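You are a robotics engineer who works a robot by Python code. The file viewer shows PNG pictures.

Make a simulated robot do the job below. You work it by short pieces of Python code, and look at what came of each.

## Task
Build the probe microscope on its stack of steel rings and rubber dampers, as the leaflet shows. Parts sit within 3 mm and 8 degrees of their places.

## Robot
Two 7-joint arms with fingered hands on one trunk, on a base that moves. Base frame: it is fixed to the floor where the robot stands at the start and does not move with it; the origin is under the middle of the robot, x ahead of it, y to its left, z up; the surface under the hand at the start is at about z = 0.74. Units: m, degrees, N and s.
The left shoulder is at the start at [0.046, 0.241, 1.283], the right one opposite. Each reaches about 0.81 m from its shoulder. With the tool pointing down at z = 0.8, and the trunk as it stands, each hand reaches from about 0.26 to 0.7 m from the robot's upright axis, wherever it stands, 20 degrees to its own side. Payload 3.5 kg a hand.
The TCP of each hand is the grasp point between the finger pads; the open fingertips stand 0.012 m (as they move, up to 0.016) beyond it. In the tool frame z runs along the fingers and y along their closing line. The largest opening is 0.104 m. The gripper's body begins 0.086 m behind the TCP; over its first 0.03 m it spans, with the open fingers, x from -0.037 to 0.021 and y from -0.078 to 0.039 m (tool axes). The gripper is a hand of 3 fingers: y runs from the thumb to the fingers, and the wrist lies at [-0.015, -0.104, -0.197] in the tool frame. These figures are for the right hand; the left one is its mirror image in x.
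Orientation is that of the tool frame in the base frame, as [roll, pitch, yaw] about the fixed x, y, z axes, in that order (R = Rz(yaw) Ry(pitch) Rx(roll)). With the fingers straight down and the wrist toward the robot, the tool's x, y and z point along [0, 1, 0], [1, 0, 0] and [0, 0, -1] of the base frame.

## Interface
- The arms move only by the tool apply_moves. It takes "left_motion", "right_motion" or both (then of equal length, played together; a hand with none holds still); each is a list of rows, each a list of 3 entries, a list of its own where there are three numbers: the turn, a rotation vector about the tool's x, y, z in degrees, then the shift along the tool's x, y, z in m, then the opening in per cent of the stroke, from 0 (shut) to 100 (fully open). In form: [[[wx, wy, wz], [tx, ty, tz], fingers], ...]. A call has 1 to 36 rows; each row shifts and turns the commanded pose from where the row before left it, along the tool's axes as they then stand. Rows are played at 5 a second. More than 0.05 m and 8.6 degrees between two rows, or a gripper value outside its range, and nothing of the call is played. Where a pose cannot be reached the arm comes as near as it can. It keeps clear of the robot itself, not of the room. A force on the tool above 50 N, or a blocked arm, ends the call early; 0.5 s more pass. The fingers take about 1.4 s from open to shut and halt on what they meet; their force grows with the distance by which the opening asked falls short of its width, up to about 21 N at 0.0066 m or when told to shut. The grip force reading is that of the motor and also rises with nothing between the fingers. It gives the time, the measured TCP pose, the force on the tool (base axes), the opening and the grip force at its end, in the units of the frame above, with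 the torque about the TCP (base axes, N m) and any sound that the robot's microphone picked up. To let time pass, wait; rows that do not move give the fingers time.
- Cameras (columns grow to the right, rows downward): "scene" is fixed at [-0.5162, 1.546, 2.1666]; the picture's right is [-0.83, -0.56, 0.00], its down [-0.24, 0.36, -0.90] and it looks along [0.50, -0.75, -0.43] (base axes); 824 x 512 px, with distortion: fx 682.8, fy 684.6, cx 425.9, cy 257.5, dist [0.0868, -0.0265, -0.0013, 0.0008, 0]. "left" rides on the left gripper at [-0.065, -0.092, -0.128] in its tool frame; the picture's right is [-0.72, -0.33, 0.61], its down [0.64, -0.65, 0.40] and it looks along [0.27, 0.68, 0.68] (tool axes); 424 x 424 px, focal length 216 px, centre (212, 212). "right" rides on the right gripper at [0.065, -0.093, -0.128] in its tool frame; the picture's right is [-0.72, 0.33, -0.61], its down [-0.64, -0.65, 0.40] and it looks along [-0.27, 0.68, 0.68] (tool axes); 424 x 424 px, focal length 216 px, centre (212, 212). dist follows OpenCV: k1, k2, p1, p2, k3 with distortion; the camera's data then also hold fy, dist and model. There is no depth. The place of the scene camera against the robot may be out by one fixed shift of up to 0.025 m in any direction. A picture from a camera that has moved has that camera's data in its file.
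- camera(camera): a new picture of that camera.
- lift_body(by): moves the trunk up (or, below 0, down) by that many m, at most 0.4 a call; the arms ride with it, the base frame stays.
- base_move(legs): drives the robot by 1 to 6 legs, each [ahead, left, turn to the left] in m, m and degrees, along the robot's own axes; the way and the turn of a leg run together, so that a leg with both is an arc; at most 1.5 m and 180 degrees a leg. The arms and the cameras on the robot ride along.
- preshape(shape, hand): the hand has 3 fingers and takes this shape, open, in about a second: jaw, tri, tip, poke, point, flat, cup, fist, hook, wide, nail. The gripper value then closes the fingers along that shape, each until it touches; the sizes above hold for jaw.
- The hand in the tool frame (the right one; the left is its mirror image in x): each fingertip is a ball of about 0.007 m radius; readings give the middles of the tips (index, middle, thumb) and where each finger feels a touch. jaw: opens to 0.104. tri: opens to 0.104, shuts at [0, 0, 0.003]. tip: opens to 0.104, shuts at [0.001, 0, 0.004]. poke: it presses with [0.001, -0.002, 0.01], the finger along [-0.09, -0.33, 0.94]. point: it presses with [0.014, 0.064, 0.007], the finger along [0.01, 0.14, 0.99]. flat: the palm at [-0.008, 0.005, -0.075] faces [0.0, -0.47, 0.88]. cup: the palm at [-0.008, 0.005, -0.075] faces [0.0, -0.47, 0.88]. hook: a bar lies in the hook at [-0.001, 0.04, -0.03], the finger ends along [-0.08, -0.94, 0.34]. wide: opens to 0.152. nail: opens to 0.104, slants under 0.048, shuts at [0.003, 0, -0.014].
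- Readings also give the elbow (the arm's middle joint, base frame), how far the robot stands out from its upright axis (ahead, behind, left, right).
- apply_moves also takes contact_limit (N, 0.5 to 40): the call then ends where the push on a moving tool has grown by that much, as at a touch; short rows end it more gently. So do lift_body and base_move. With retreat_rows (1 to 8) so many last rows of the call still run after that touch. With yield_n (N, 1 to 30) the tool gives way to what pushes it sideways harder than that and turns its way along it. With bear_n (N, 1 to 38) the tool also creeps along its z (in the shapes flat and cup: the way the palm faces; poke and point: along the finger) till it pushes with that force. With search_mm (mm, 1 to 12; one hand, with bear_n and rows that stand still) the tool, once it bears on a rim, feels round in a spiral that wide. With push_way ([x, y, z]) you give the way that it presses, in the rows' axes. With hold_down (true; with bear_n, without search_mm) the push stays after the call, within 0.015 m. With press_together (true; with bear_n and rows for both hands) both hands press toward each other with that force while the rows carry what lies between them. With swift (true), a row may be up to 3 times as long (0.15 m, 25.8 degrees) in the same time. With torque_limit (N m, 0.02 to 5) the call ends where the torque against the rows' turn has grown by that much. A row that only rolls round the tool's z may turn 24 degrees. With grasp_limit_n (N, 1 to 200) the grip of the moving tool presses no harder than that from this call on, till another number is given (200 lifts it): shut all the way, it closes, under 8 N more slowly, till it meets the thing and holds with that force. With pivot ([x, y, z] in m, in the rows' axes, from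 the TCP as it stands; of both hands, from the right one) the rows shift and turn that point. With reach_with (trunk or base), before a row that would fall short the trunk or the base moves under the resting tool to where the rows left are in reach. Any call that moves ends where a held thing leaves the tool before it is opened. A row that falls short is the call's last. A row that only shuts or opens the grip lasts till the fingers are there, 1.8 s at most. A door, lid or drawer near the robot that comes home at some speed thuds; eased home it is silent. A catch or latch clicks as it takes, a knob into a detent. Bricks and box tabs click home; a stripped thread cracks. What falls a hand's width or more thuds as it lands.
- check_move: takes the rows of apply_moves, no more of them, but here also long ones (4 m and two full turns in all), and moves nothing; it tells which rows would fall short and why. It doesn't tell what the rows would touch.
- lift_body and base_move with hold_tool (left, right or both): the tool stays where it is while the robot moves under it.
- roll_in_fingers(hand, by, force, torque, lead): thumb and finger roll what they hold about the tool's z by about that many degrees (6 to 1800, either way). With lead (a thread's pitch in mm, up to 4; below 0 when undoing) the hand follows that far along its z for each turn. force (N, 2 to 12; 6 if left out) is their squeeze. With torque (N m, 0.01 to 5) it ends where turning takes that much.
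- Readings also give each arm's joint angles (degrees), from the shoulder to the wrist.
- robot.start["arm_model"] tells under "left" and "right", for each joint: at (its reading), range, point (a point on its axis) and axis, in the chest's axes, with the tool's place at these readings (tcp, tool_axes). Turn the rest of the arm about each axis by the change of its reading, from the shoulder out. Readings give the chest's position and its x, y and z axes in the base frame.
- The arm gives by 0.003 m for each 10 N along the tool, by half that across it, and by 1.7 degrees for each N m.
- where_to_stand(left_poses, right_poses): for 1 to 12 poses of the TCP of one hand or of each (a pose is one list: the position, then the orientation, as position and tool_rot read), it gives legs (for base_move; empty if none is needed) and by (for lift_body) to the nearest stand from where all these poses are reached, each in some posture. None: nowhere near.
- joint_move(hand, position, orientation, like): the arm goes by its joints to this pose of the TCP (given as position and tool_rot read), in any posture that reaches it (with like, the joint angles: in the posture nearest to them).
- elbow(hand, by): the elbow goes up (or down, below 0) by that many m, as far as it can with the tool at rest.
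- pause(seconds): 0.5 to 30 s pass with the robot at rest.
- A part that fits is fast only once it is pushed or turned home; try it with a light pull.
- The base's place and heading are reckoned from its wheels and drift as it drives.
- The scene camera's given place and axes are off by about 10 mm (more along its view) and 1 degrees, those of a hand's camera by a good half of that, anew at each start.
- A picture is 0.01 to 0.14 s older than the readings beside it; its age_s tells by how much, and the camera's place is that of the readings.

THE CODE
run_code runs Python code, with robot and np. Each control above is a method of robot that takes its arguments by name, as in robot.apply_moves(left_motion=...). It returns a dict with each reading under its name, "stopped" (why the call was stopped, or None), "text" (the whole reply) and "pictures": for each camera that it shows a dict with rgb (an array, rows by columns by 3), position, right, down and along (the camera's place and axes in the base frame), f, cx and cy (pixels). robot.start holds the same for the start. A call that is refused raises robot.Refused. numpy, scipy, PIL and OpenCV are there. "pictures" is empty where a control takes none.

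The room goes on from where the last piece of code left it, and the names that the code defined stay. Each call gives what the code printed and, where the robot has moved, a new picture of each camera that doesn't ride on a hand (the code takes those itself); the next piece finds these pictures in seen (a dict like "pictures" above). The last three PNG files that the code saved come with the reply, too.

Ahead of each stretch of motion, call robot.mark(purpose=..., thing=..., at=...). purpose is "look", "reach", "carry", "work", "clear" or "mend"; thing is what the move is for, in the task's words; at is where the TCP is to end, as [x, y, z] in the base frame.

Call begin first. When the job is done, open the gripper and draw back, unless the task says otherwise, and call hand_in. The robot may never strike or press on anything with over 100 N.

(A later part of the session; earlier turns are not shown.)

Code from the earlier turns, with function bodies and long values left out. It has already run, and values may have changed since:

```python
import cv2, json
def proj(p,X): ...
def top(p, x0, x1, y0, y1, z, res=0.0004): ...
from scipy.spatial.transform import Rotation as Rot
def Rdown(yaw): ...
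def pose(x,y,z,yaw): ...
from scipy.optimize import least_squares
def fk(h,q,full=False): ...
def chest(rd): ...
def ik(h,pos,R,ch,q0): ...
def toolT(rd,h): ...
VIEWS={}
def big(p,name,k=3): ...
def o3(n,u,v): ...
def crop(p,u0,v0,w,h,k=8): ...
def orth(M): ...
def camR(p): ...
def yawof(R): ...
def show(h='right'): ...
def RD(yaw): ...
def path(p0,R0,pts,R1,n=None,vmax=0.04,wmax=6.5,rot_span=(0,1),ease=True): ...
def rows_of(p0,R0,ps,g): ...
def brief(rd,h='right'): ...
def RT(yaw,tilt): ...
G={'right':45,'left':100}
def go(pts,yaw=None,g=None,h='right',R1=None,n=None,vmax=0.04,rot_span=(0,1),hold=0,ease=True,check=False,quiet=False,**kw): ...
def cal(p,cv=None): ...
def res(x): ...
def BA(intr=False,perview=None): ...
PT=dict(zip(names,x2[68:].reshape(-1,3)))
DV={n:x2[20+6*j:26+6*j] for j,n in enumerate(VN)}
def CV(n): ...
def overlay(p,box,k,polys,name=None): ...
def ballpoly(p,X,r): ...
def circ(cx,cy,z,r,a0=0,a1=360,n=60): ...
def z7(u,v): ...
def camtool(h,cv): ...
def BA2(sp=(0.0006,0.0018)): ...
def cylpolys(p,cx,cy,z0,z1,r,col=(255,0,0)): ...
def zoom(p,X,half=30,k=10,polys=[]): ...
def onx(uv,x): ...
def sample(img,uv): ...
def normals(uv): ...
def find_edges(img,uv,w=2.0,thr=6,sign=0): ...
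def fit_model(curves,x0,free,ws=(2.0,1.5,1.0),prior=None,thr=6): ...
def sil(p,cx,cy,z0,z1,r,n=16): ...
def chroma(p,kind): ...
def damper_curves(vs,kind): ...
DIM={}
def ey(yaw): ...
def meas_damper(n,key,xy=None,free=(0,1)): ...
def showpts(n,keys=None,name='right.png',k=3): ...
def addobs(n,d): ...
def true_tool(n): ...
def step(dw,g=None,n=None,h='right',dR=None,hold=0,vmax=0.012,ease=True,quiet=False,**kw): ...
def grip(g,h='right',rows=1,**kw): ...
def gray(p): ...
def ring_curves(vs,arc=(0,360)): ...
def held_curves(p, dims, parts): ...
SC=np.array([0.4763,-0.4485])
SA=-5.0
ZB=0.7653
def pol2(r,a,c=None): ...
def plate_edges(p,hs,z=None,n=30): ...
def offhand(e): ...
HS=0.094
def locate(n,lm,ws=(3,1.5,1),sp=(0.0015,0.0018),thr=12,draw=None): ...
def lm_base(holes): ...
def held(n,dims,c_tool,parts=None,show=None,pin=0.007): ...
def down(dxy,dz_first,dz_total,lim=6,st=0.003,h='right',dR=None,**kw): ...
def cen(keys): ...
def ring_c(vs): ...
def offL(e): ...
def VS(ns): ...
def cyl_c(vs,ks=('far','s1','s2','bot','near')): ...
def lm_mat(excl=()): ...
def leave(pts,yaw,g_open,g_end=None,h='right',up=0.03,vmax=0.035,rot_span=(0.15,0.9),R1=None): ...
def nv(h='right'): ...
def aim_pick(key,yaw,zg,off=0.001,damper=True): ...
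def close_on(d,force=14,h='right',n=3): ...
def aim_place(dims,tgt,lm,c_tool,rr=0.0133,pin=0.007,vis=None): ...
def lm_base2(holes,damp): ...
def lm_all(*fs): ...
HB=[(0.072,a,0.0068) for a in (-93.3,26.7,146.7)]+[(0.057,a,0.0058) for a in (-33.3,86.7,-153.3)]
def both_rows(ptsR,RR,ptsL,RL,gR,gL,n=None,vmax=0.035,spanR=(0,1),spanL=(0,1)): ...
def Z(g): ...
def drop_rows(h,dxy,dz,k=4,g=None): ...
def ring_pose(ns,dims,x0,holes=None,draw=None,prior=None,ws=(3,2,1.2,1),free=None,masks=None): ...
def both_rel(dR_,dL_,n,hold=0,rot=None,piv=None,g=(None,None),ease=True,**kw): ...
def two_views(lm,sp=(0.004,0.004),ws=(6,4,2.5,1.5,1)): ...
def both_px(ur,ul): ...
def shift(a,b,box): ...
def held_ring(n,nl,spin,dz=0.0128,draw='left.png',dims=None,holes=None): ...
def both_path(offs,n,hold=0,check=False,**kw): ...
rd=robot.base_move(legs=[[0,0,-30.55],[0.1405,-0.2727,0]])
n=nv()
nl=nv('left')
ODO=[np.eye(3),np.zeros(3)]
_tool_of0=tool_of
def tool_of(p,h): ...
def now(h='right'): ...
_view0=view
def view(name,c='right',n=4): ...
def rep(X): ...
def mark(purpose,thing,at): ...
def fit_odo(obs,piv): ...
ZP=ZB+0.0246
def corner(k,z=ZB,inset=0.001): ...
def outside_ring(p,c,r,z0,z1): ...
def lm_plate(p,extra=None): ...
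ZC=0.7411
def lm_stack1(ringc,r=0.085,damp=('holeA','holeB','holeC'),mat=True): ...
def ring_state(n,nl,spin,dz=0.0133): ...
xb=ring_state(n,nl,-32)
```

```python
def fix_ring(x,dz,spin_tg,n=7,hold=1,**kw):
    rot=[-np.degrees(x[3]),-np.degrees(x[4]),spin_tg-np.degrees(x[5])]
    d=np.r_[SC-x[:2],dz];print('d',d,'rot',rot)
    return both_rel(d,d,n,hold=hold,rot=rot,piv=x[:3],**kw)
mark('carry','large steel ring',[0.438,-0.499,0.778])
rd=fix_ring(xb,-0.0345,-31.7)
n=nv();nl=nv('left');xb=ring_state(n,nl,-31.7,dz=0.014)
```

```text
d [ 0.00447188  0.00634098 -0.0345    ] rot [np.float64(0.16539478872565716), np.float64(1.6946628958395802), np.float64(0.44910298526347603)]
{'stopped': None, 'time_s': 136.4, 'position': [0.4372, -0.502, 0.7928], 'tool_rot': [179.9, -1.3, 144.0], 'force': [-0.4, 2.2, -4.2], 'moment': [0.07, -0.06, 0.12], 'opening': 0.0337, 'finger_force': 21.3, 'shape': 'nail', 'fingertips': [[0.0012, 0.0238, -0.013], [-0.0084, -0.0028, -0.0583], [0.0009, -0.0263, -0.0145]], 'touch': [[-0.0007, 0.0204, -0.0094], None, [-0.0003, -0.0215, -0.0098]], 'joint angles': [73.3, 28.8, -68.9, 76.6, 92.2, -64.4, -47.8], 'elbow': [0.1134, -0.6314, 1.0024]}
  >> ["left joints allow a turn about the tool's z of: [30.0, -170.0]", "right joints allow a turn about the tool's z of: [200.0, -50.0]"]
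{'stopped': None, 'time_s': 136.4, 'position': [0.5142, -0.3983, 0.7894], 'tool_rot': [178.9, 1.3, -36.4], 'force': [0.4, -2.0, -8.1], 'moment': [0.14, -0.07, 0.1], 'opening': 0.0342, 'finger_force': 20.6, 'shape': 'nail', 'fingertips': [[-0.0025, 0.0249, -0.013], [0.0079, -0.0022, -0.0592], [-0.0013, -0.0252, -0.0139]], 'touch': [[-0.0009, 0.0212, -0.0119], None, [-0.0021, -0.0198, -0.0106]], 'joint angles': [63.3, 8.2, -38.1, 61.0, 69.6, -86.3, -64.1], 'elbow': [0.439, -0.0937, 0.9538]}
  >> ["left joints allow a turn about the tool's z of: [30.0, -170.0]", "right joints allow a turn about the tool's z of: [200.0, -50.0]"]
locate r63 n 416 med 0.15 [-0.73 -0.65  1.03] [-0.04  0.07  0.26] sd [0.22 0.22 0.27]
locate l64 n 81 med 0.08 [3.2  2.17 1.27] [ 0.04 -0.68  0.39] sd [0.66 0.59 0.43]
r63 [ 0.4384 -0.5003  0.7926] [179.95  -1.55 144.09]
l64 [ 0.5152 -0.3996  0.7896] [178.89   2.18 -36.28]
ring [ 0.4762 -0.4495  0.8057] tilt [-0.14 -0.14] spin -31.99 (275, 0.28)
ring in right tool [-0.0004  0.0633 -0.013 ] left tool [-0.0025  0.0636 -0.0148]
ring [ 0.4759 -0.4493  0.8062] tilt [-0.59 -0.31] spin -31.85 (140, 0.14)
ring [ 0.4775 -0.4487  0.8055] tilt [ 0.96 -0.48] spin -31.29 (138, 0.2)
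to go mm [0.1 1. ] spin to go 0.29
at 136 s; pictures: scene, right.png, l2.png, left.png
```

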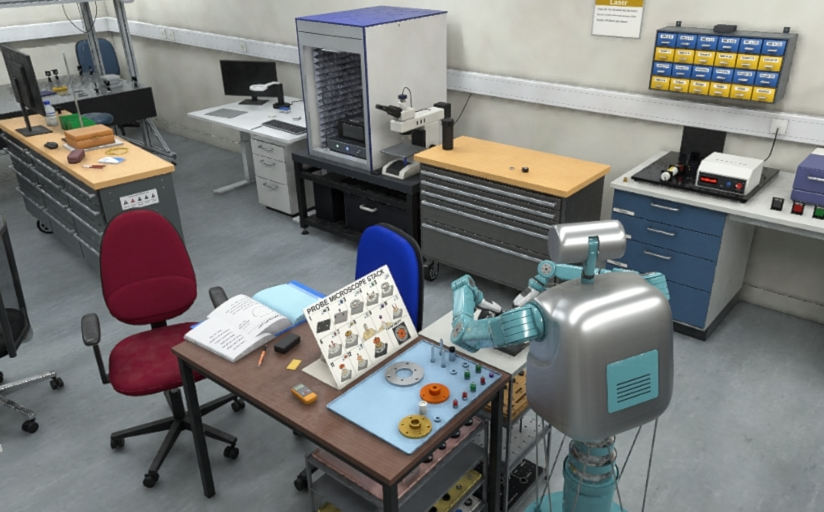

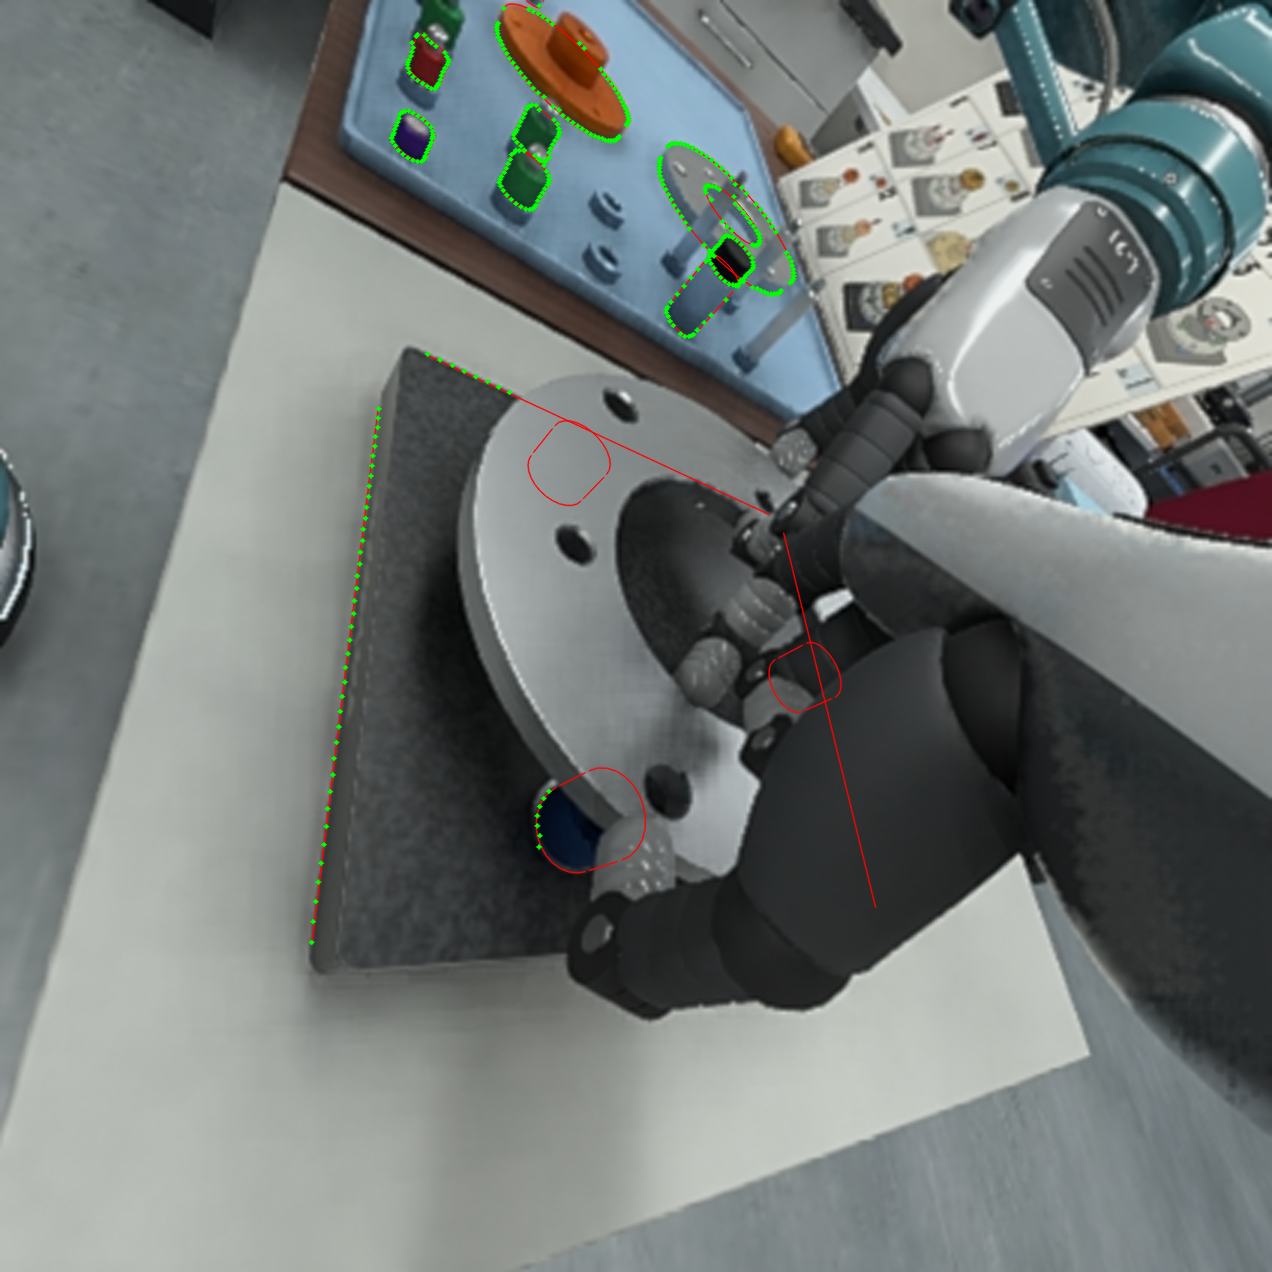

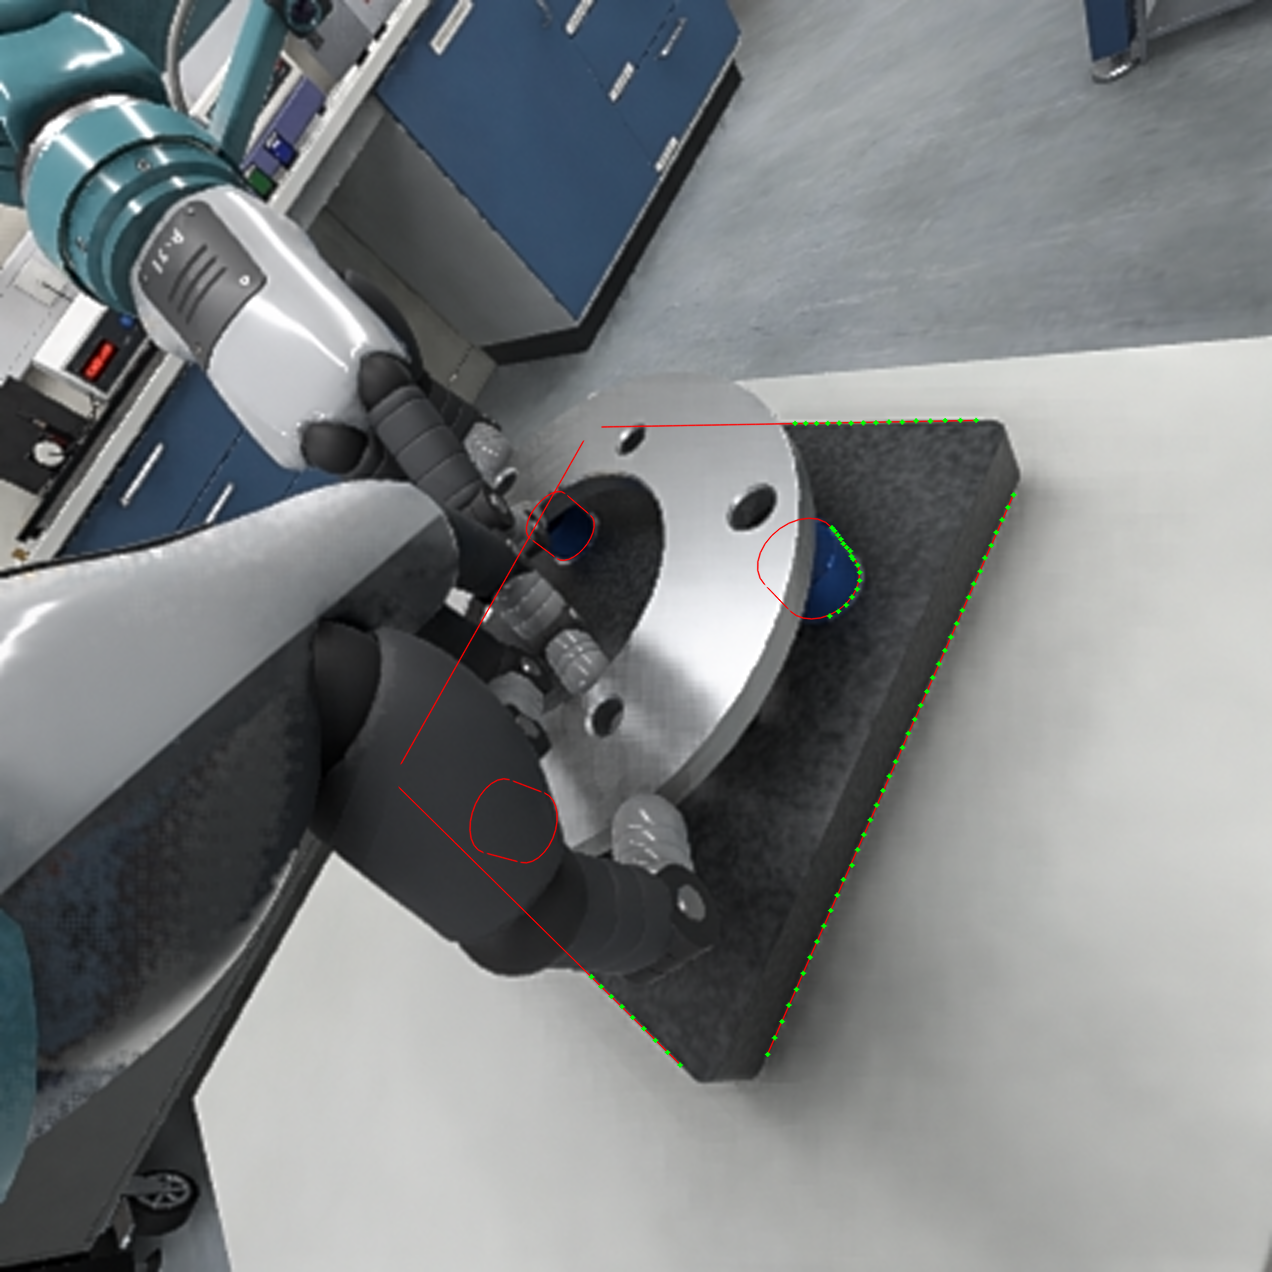

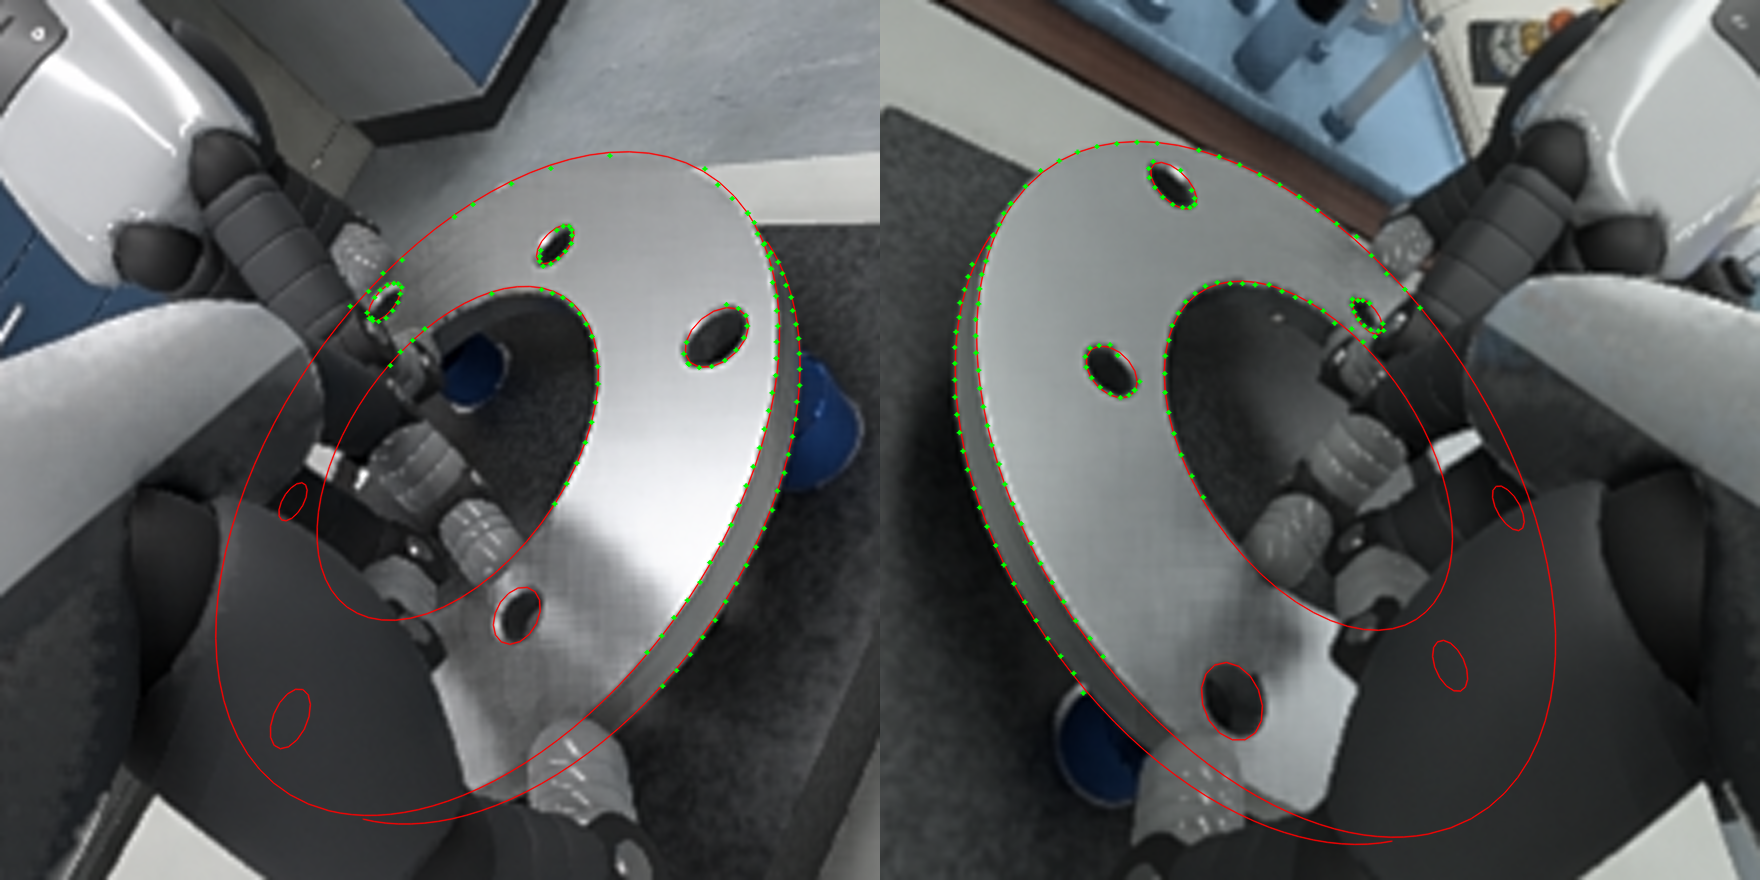

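```python
import inspect
pr,_=now('right')
mark('carry','large ring',pr+[0,0,-0.016])
d=np.r_[SC-xb[:2],0]
mo={}
rotz=-31.7-np.degrees(xb[5]);print(d,rotz)
for h in ('right','left'):
    p0,R0=now(h);ps=[]
    for a,z in [(0.5,0.0015),(1,0.004),(1,0.0065),(1,0.009),(1,0.0115),(1,0.0135),(1,0.0155),(1,0.0175)]:
        Q=Rot.from_rotvec([0,0,rotz*a],degrees=True).as_matrix()
        ps.append((xb[:3]+Q@(p0-xb[:3])+d*a-[0,0,z],Q@R0))
    mo[h+'_motion']=rows_of(p0,R0,ps,0)
P0={h:now(h)[0] for h in ('right','left')}
rd=robot.apply_moves(**mo,contact_limit=6);brief(rd);brief(rd,'left')
for h in P0: print(h,np.round((now(h)[0]-P0[h])*1000,1))
n=nv();nl=nv('left');print(n,nl)
xb=ring_state(n,nl,-31.7,dz=0.014)
```

```text
[0.00011589 0.00099241 0.        ] 0.28596019274968043
{'stopped': "stopped in row 8 (right hand): the force on the tool changed by as much as was asked; the commanded pose now lies on the row's line, as far along as the tool got", 'time_s': 138.6, 'position': [0.4371, -0.5012, 0.7787], 'tool_rot': [179.8, -1.4, 144.4], 'force': [-0.4, 3.1, -3.9], 'moment': [0.06, -0.09, 0.14], 'opening': 0.0339, 'finger_force': 20.8, 'shape': 'nail', 'fingertips': [[0.0012, 0.0238, -0.013], [-0.0084, -0.0028, -0.0583], [0.0009, -0.0263, -0.0145]], 'touch': [[-0.0004, 0.0195, -0.0094], None, [-0.0002, -0.0208, -0.0103]], 'joint angles': [72.0, 28.2, -68.9, 75.3, 91.8, -63.6, -49.3], 'elbow': [0.1124, -0.631, 0.9935]}
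  >> ["left joints allow a turn about the tool's z of: [30.0, -190.0]", "right joints allow a turn about the tool's z of: [200.0, -50.0]", "stopped in row 8 (right hand): the force on the tool changed by as much as was asked; the commanded pose now lies on the row's line, as far along as the tool got"]
{'stopped': "stopped in row 8 (right hand): the force on the tool changed by as much as was asked; the commanded pose now lies on the row's line, as far along as the tool got", 'time_s': 138.6, 'position': [0.513, -0.3982, 0.7781], 'tool_rot': [179.2, 1.5, -36.3], 'force': [-0.5, -2.2, -5.1], 'moment': [0.14, -0.06, 0.02], 'opening': 0.0349, 'finger_force': 21.3, 'shape': 'nail', 'fingertips': [[-0.0025, 0.0249, -0.013], [0.0079, -0.0022, -0.0592], [-0.0012, -0.0245, -0.0137]], 'touch': [[0.0, 0.0207, -0.0107], None, [-0.0019, -0.0199, -0.0116]], 'joint angles': [62.5, 7.9, -38.4, 59.7, 69.1, -85.2, -65.4], 'elbow': [0.4359, -0.0914, 0.9497]}
  >> ["left joints allow a turn about the tool's z of: [30.0, -190.0]", "right joints allow a turn about the tool's z of: [200.0, -50.0]", "stopped in row 8 (right hand): the force on the tool changed by as much as was asked; the commanded pose now lies on the row's line, as far along as the tool got"]
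right [  0.2  -0.7 -13. ]
left [ -1.9   0.3 -13.2]
r65 l66
locate r65 n 398 med 0.17 [0.4  0.88 0.48] [0.05 0.13 0.18] sd [0.26 0.31 0.32]
locate l66 n 74 med 0.1 [ 5.33 -0.09  1.64] [-0.15 -1.03  0.55] sd [1.17 0.63 0.49]
r65 [ 0.4383 -0.499   0.78  ] [179.91  -1.57 144.28]
l66 [ 0.5151 -0.3986  0.7759] [179.03   2.59 -36.39]
ring [ 0.4766 -0.4481  0.7924] tilt [0.46 0.24] spin -31.66 (280, 0.37)
ring in right tool [-0.001   0.0637 -0.0124] left tool [-0.0024  0.0629 -0.0154]
ring [ 0.4756 -0.4483  0.7937] tilt [-0.37  0.17] spin -31.93 (143, 0.15)
ring [ 0.4772 -0.4478  0.7922] tilt [1.   0.61] spin -31.87 (143, 0.25)
to go mm [-0.3 -0.4] spin to go -0.04
at 139 s; pictures: scene, right.png, l2.png, left.png
```

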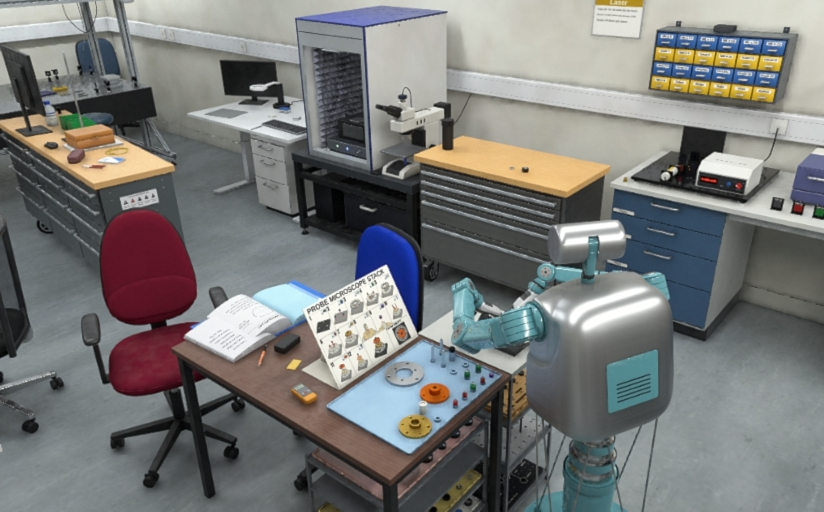

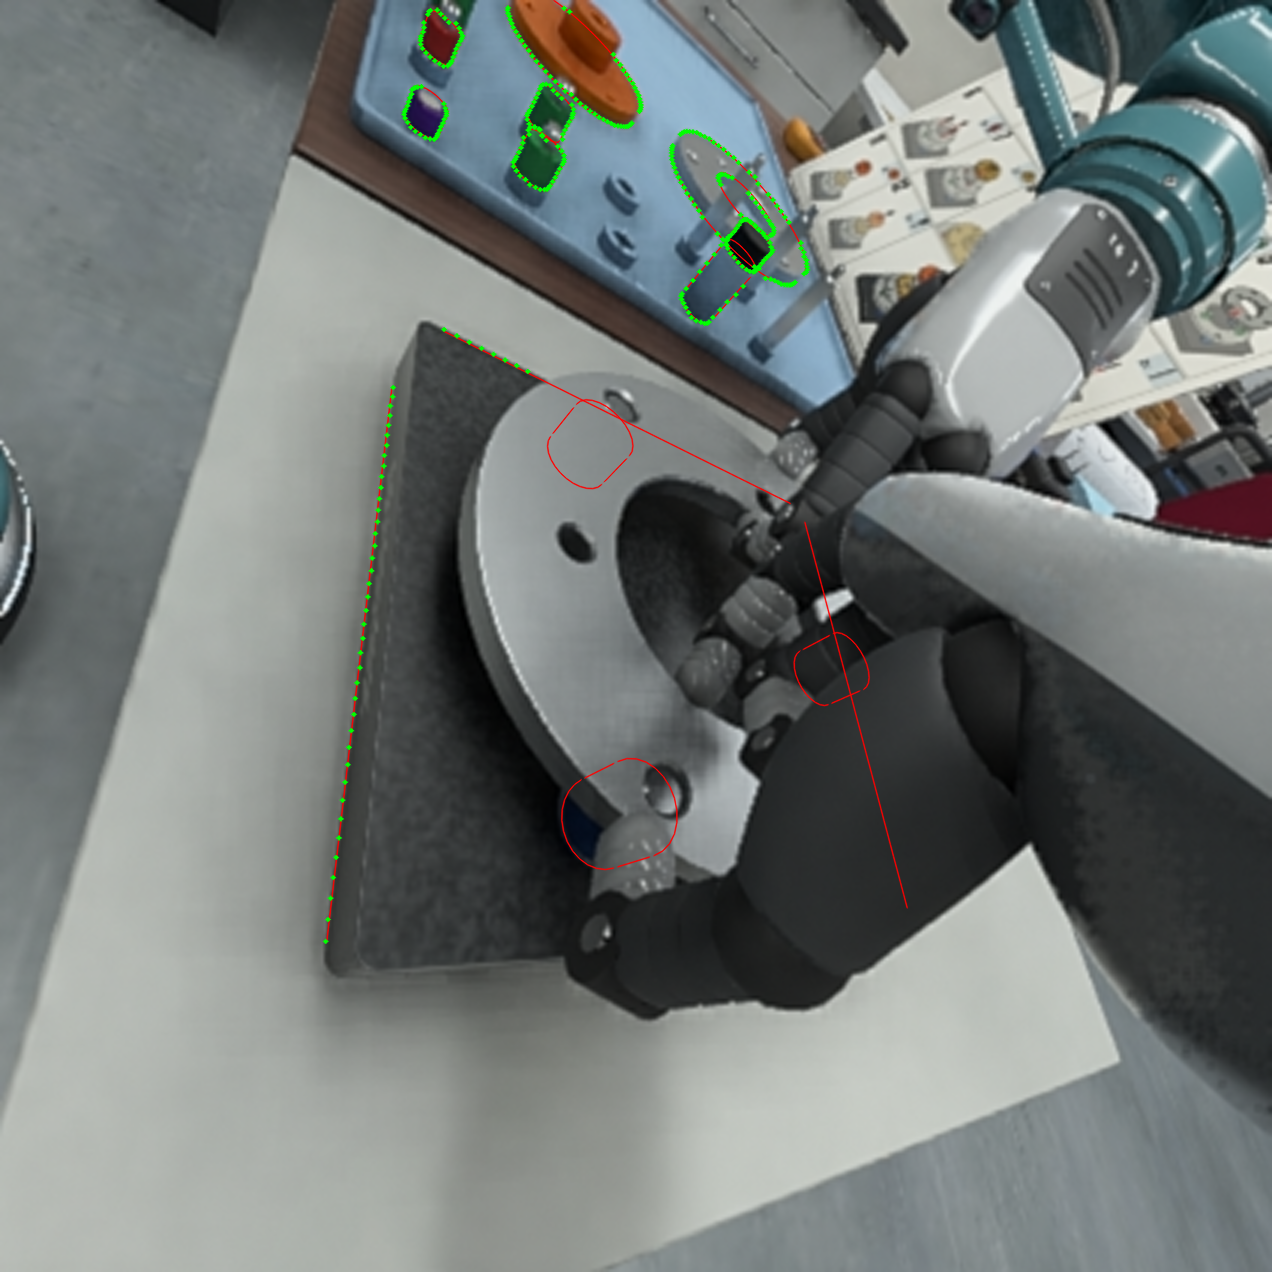

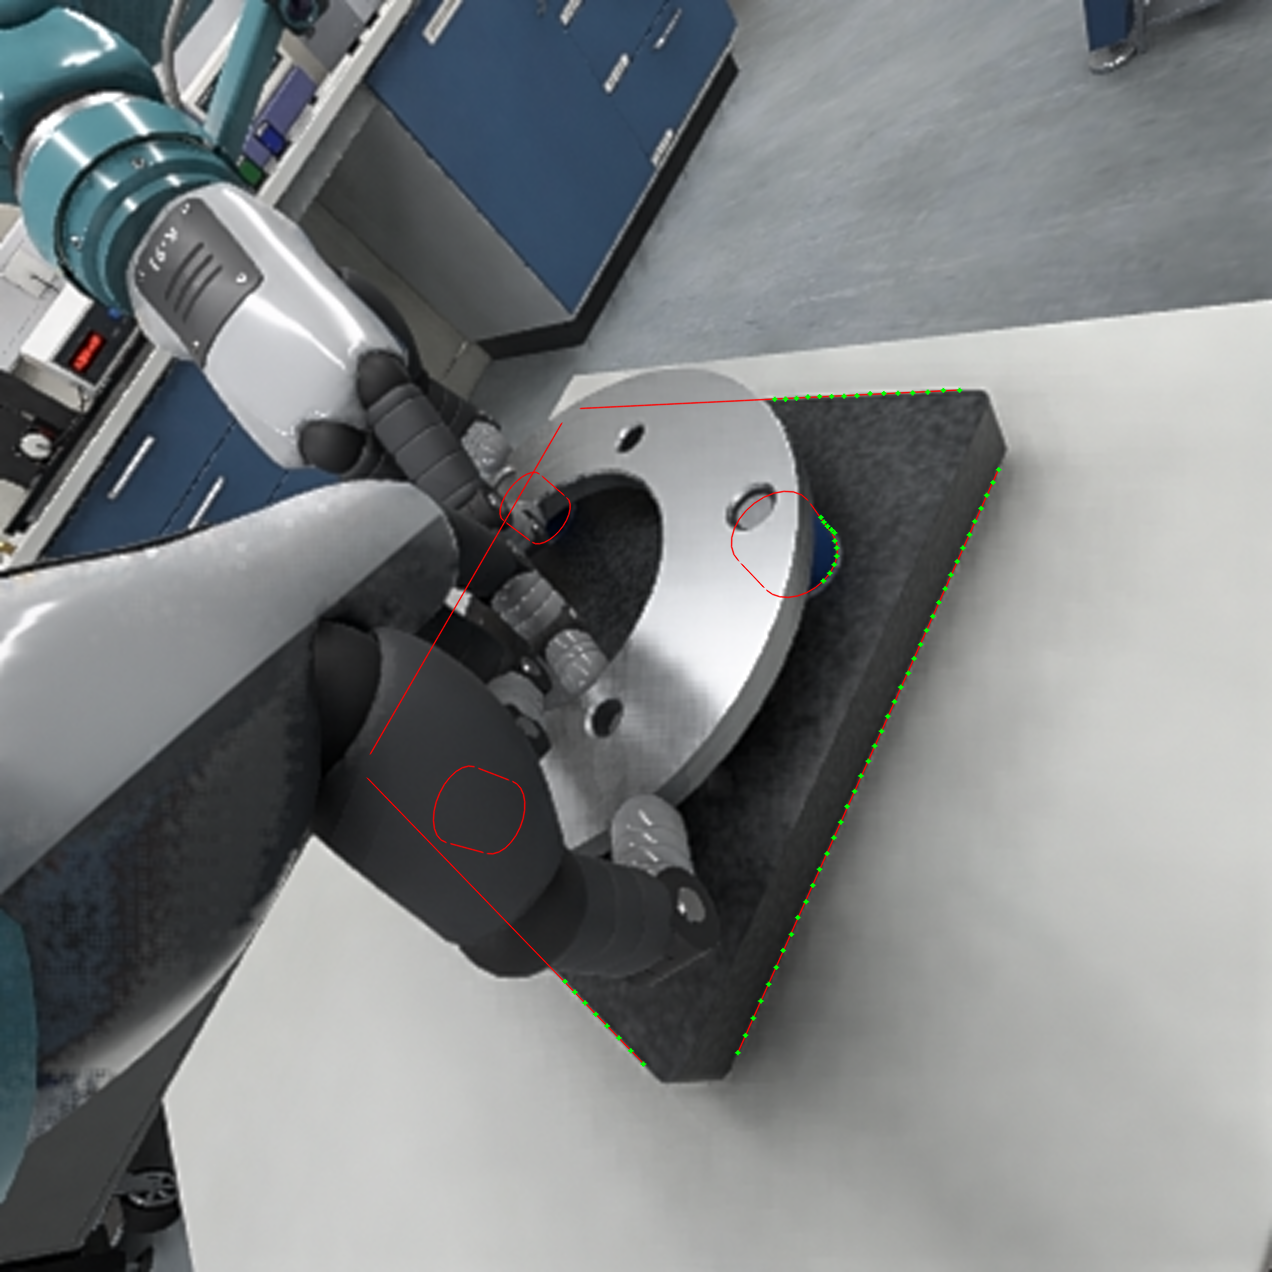

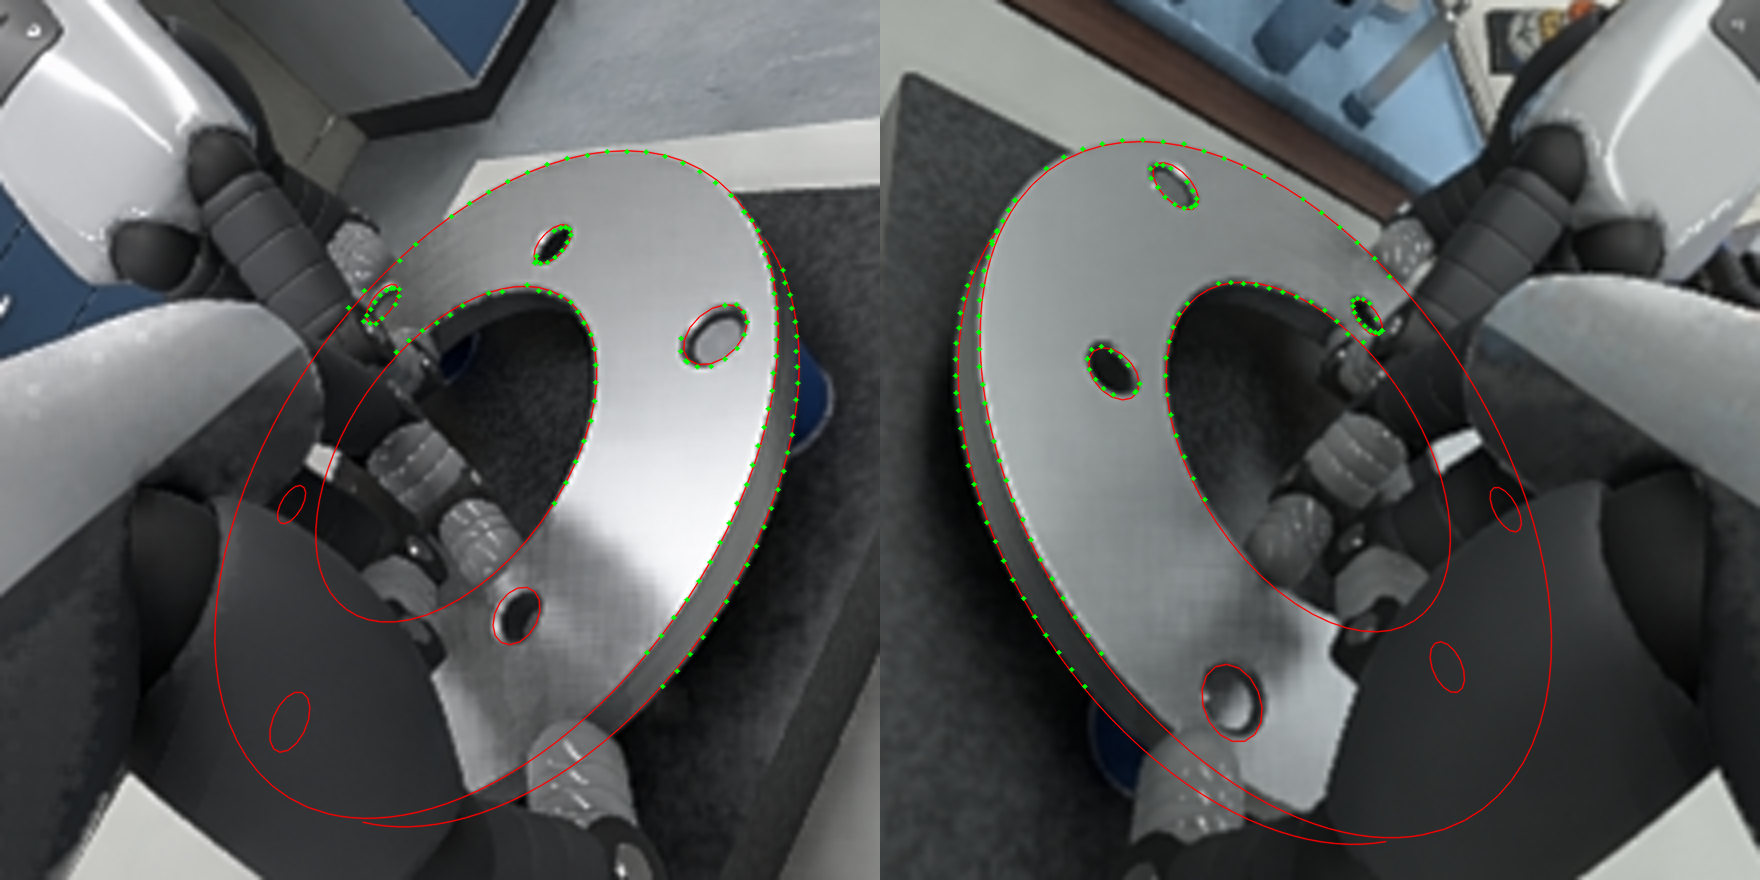

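```python
def chk(h,poses):
    p0,R0=now(h)
    rows=rows_of(p0,R0,[(np.array(p,float),RD(y) if np.isscalar(y) else y) for p,y in poses],G[h])
    t=robot.check_move(**{h+'_motion':rows})['text'];print(h,t);return t
gh=[np.r_[pol2(0.057,a),0.805] for a in (55,175,-65)]
for yw in (-45,-70):
    print('yaw',yw)
    chk('left',[((0.515,-0.40,0.84),-126),((0.455,-0.19,0.84),yw),((0.455,-0.19,0.767),yw),((0.455,-0.19,0.84),yw),(gh[2]+[0,0,.035],yw),((0.468,-0.137,0.84),yw),((0.468,-0.137,0.767),yw),((0.468,-0.137,0.84),yw),((0.413,-0.085,0.84),yw),((0.413,-0.085,0.767),yw),((0.413,-0.085,0.84),yw)])
chk('right',[((0.438,-0.5,0.83),54),((0.405,-0.632,0.85),54)])
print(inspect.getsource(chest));print(rd['text'])
big(CV('r65'),'right.png');big(CV('l66'),'left.png')
```

```text
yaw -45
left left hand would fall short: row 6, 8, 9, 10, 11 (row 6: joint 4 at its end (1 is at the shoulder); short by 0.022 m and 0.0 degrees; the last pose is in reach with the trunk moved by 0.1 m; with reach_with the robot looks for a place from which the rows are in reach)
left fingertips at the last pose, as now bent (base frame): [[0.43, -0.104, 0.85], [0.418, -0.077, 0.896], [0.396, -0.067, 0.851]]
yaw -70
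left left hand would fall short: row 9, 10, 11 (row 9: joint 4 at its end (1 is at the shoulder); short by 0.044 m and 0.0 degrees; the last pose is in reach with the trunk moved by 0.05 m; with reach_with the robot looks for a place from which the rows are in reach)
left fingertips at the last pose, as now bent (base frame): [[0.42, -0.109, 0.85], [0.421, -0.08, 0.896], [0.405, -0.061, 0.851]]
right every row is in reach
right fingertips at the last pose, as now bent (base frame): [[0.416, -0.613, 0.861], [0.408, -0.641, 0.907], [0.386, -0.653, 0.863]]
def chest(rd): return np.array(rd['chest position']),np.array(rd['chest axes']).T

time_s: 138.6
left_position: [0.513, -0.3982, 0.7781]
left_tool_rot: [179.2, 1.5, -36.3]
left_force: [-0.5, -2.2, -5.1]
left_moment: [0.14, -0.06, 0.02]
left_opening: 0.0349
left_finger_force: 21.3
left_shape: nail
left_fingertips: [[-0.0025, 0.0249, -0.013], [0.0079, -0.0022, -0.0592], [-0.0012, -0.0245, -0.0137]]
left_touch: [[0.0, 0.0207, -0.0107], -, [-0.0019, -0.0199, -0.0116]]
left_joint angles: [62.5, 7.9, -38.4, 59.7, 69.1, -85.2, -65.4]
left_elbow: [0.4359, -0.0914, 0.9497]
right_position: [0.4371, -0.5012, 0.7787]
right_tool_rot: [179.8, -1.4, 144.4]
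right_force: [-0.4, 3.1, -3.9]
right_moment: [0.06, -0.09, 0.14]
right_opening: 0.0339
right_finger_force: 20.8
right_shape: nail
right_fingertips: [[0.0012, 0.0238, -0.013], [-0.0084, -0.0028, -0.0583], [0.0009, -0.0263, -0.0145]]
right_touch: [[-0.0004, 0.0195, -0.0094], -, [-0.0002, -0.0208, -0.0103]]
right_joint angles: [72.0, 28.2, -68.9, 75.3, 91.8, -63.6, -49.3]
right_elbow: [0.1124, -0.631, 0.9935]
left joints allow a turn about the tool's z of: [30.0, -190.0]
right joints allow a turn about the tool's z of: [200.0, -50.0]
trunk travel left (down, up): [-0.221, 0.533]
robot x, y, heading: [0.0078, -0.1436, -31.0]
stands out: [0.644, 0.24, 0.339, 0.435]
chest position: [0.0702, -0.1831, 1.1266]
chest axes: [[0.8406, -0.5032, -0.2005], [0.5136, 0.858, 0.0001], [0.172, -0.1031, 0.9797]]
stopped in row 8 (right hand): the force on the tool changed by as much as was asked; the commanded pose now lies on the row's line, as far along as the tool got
at 139 s; pictures: scene, right.png, left.png
```

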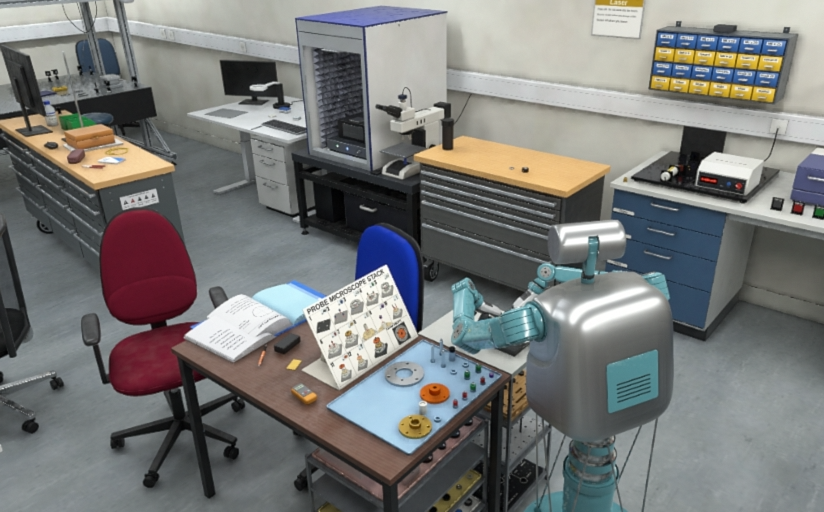

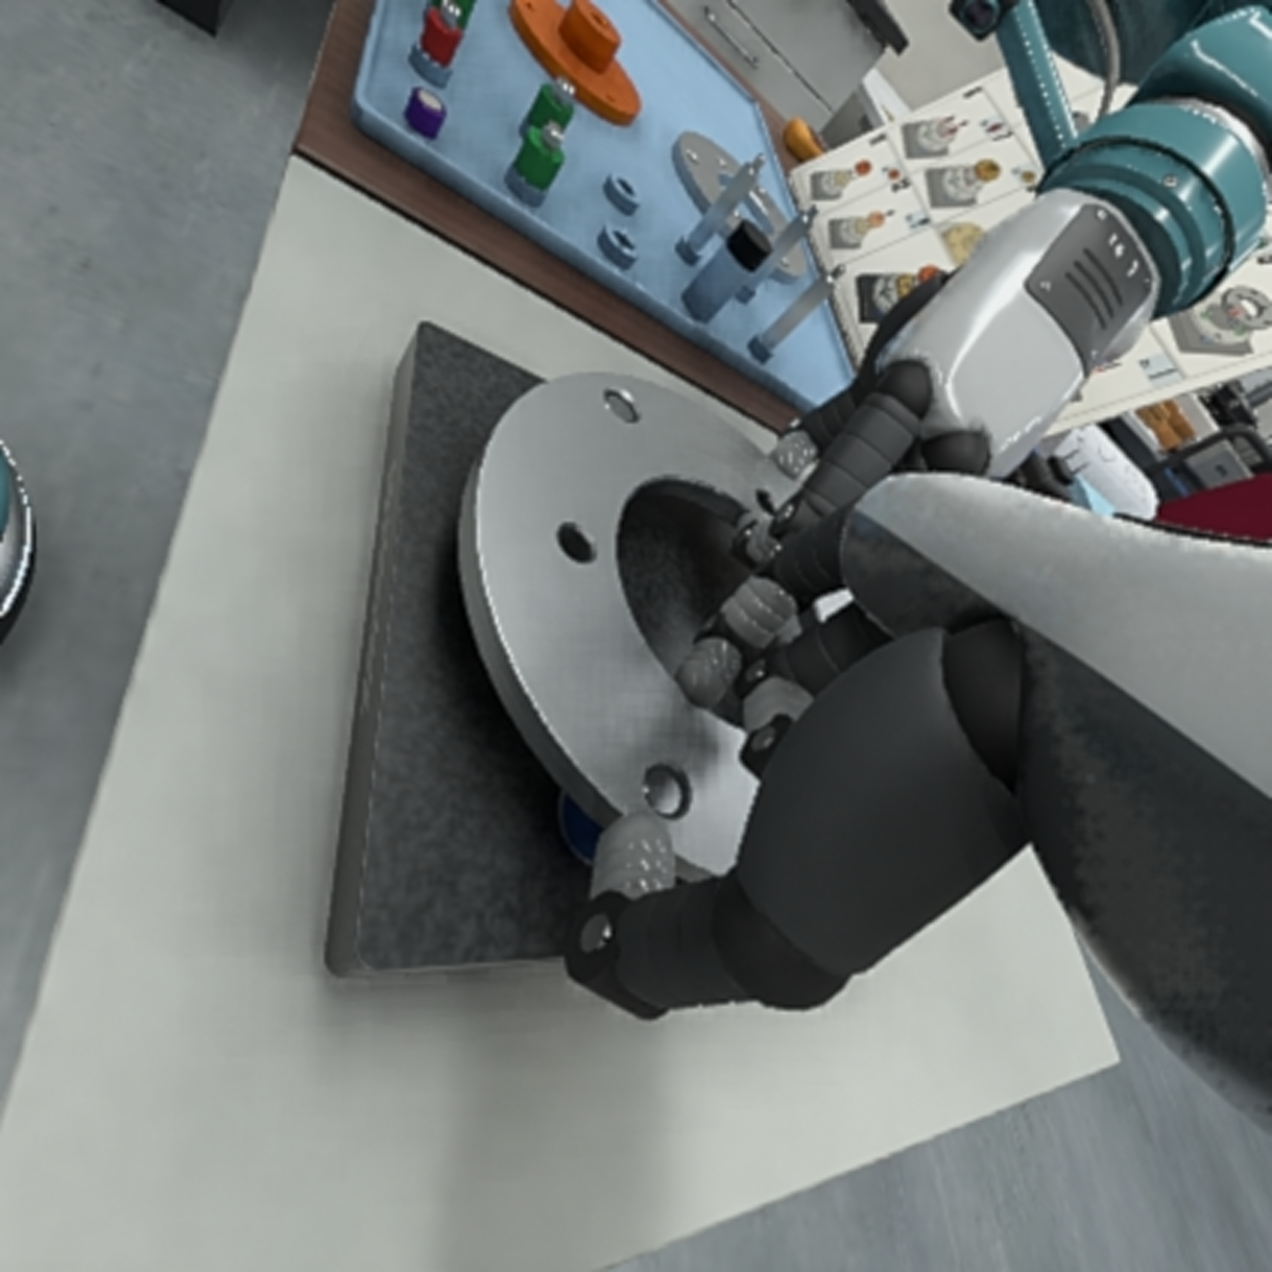

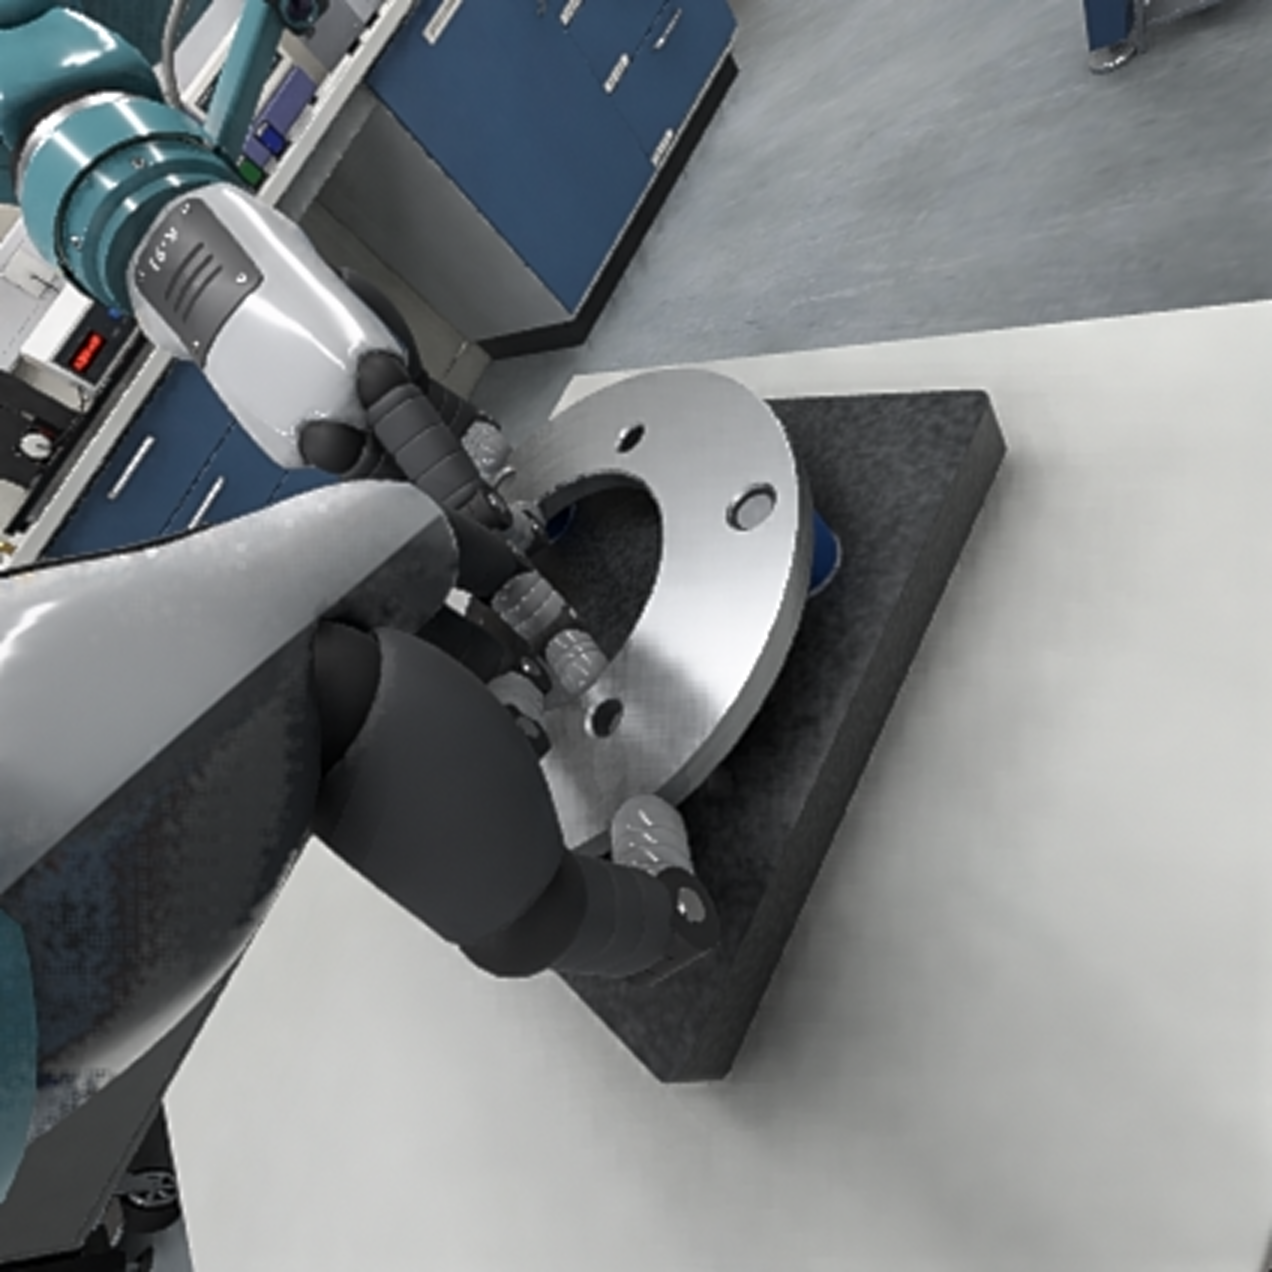

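```python
mark('carry','large ring',now('right')[0]+[0,0,-0.003])
rd=both_rel([0,0,-0.0027],[0,0,-0.0032],2,hold=2)
n=nv();nl=nv('left');print(n,nl)
xb=ring_state(n,nl,-31.7,dz=0.014)
```

```text
{'stopped': None, 'time_s': 139.5, 'position': [0.437, -0.5009, 0.7785], 'tool_rot': [179.8, -1.3, 144.3], 'force': [1.4, -1.8, 2.7], 'mean force': [0.53, -1.85, 1.59], 'moment': [0.07, -0.08, 0.07], 'opening': 0.034, 'finger_force': 21.1, 'shape': 'nail', 'fingertips': [[0.0012, 0.0238, -0.013], [-0.0084, -0.0028, -0.0583], [0.0009, -0.0263, -0.0145]], 'touch': [[-0.0009, 0.0201, -0.0089], None, [-0.0005, -0.0211, -0.0093]], 'joint angles': [71.9, 28.2, -68.9, 75.2, 91.7, -63.4, -49.3], 'elbow': [0.1123, -0.6296, 0.9931]}
  >> ["left joints allow a turn about the tool's z of: [20.0, -190.0]", "right joints allow a turn about the tool's z of: [200.0, -50.0]"]
{'stopped': None, 'time_s': 139.5, 'position': [0.513, -0.3983, 0.7777], 'tool_rot': [179.2, 1.4, -36.2], 'force': [1.4, -1.1, 1.4], 'mean force': [0.06, -0.31, 1.34], 'moment': [0.11, -0.08, -0.04], 'opening': 0.0351, 'finger_force': 20.8, 'shape': 'nail', 'fingertips': [[-0.0022, 0.025, -0.0146], [0.0079, -0.0022, -0.0592], [-0.0017, -0.0245, -0.0145]], 'touch': [[-0.0008, 0.0214, -0.0104], None, [-0.0021, -0.0202, -0.01]], 'joint angles': [62.5, 7.8, -38.4, 59.3, 69.1, -85.0, -65.8], 'elbow': [0.4365, -0.095, 0.9503]}
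  >> ["left joints allow a turn about the tool's z of: [20.0, -190.0]", "right joints allow a turn about the tool's z of: [200.0, -50.0]"]
r67 l68
locate r67 n 398 med 0.17 [-1.11 -0.71  0.78] [-0.02  0.08  0.22] sd [0.28 0.29 0.33]
locate l68 n 73 med 0.08 [3.85 1.24 0.55] [-0.08 -0.9   0.25] sd [1.22 0.56 0.42]
r67 [ 0.4383 -0.4988  0.7795] [179.85  -1.48 144.18]
l68 [ 0.515  -0.3985  0.7758] [179.01   2.38 -36.34]
ring [ 0.4763 -0.4481  0.7924] tilt [0.39 0.27] spin -32.06 (277, 0.3)
ring in right tool [-0.0008  0.0634 -0.0127] left tool [-0.0025  0.0631 -0.0154]
ring [ 0.4756 -0.4483  0.7936] tilt [-0.41  0.11] spin -32.02 (138, 0.14)
ring [ 0.4771 -0.4476  0.7922] tilt [1.05 0.43] spin -31.83 (142, 0.19)
to go mm [-0.  -0.4] spin to go 0.36
at 140 s; pictures: scene, right.png, l2.png, left.png
```

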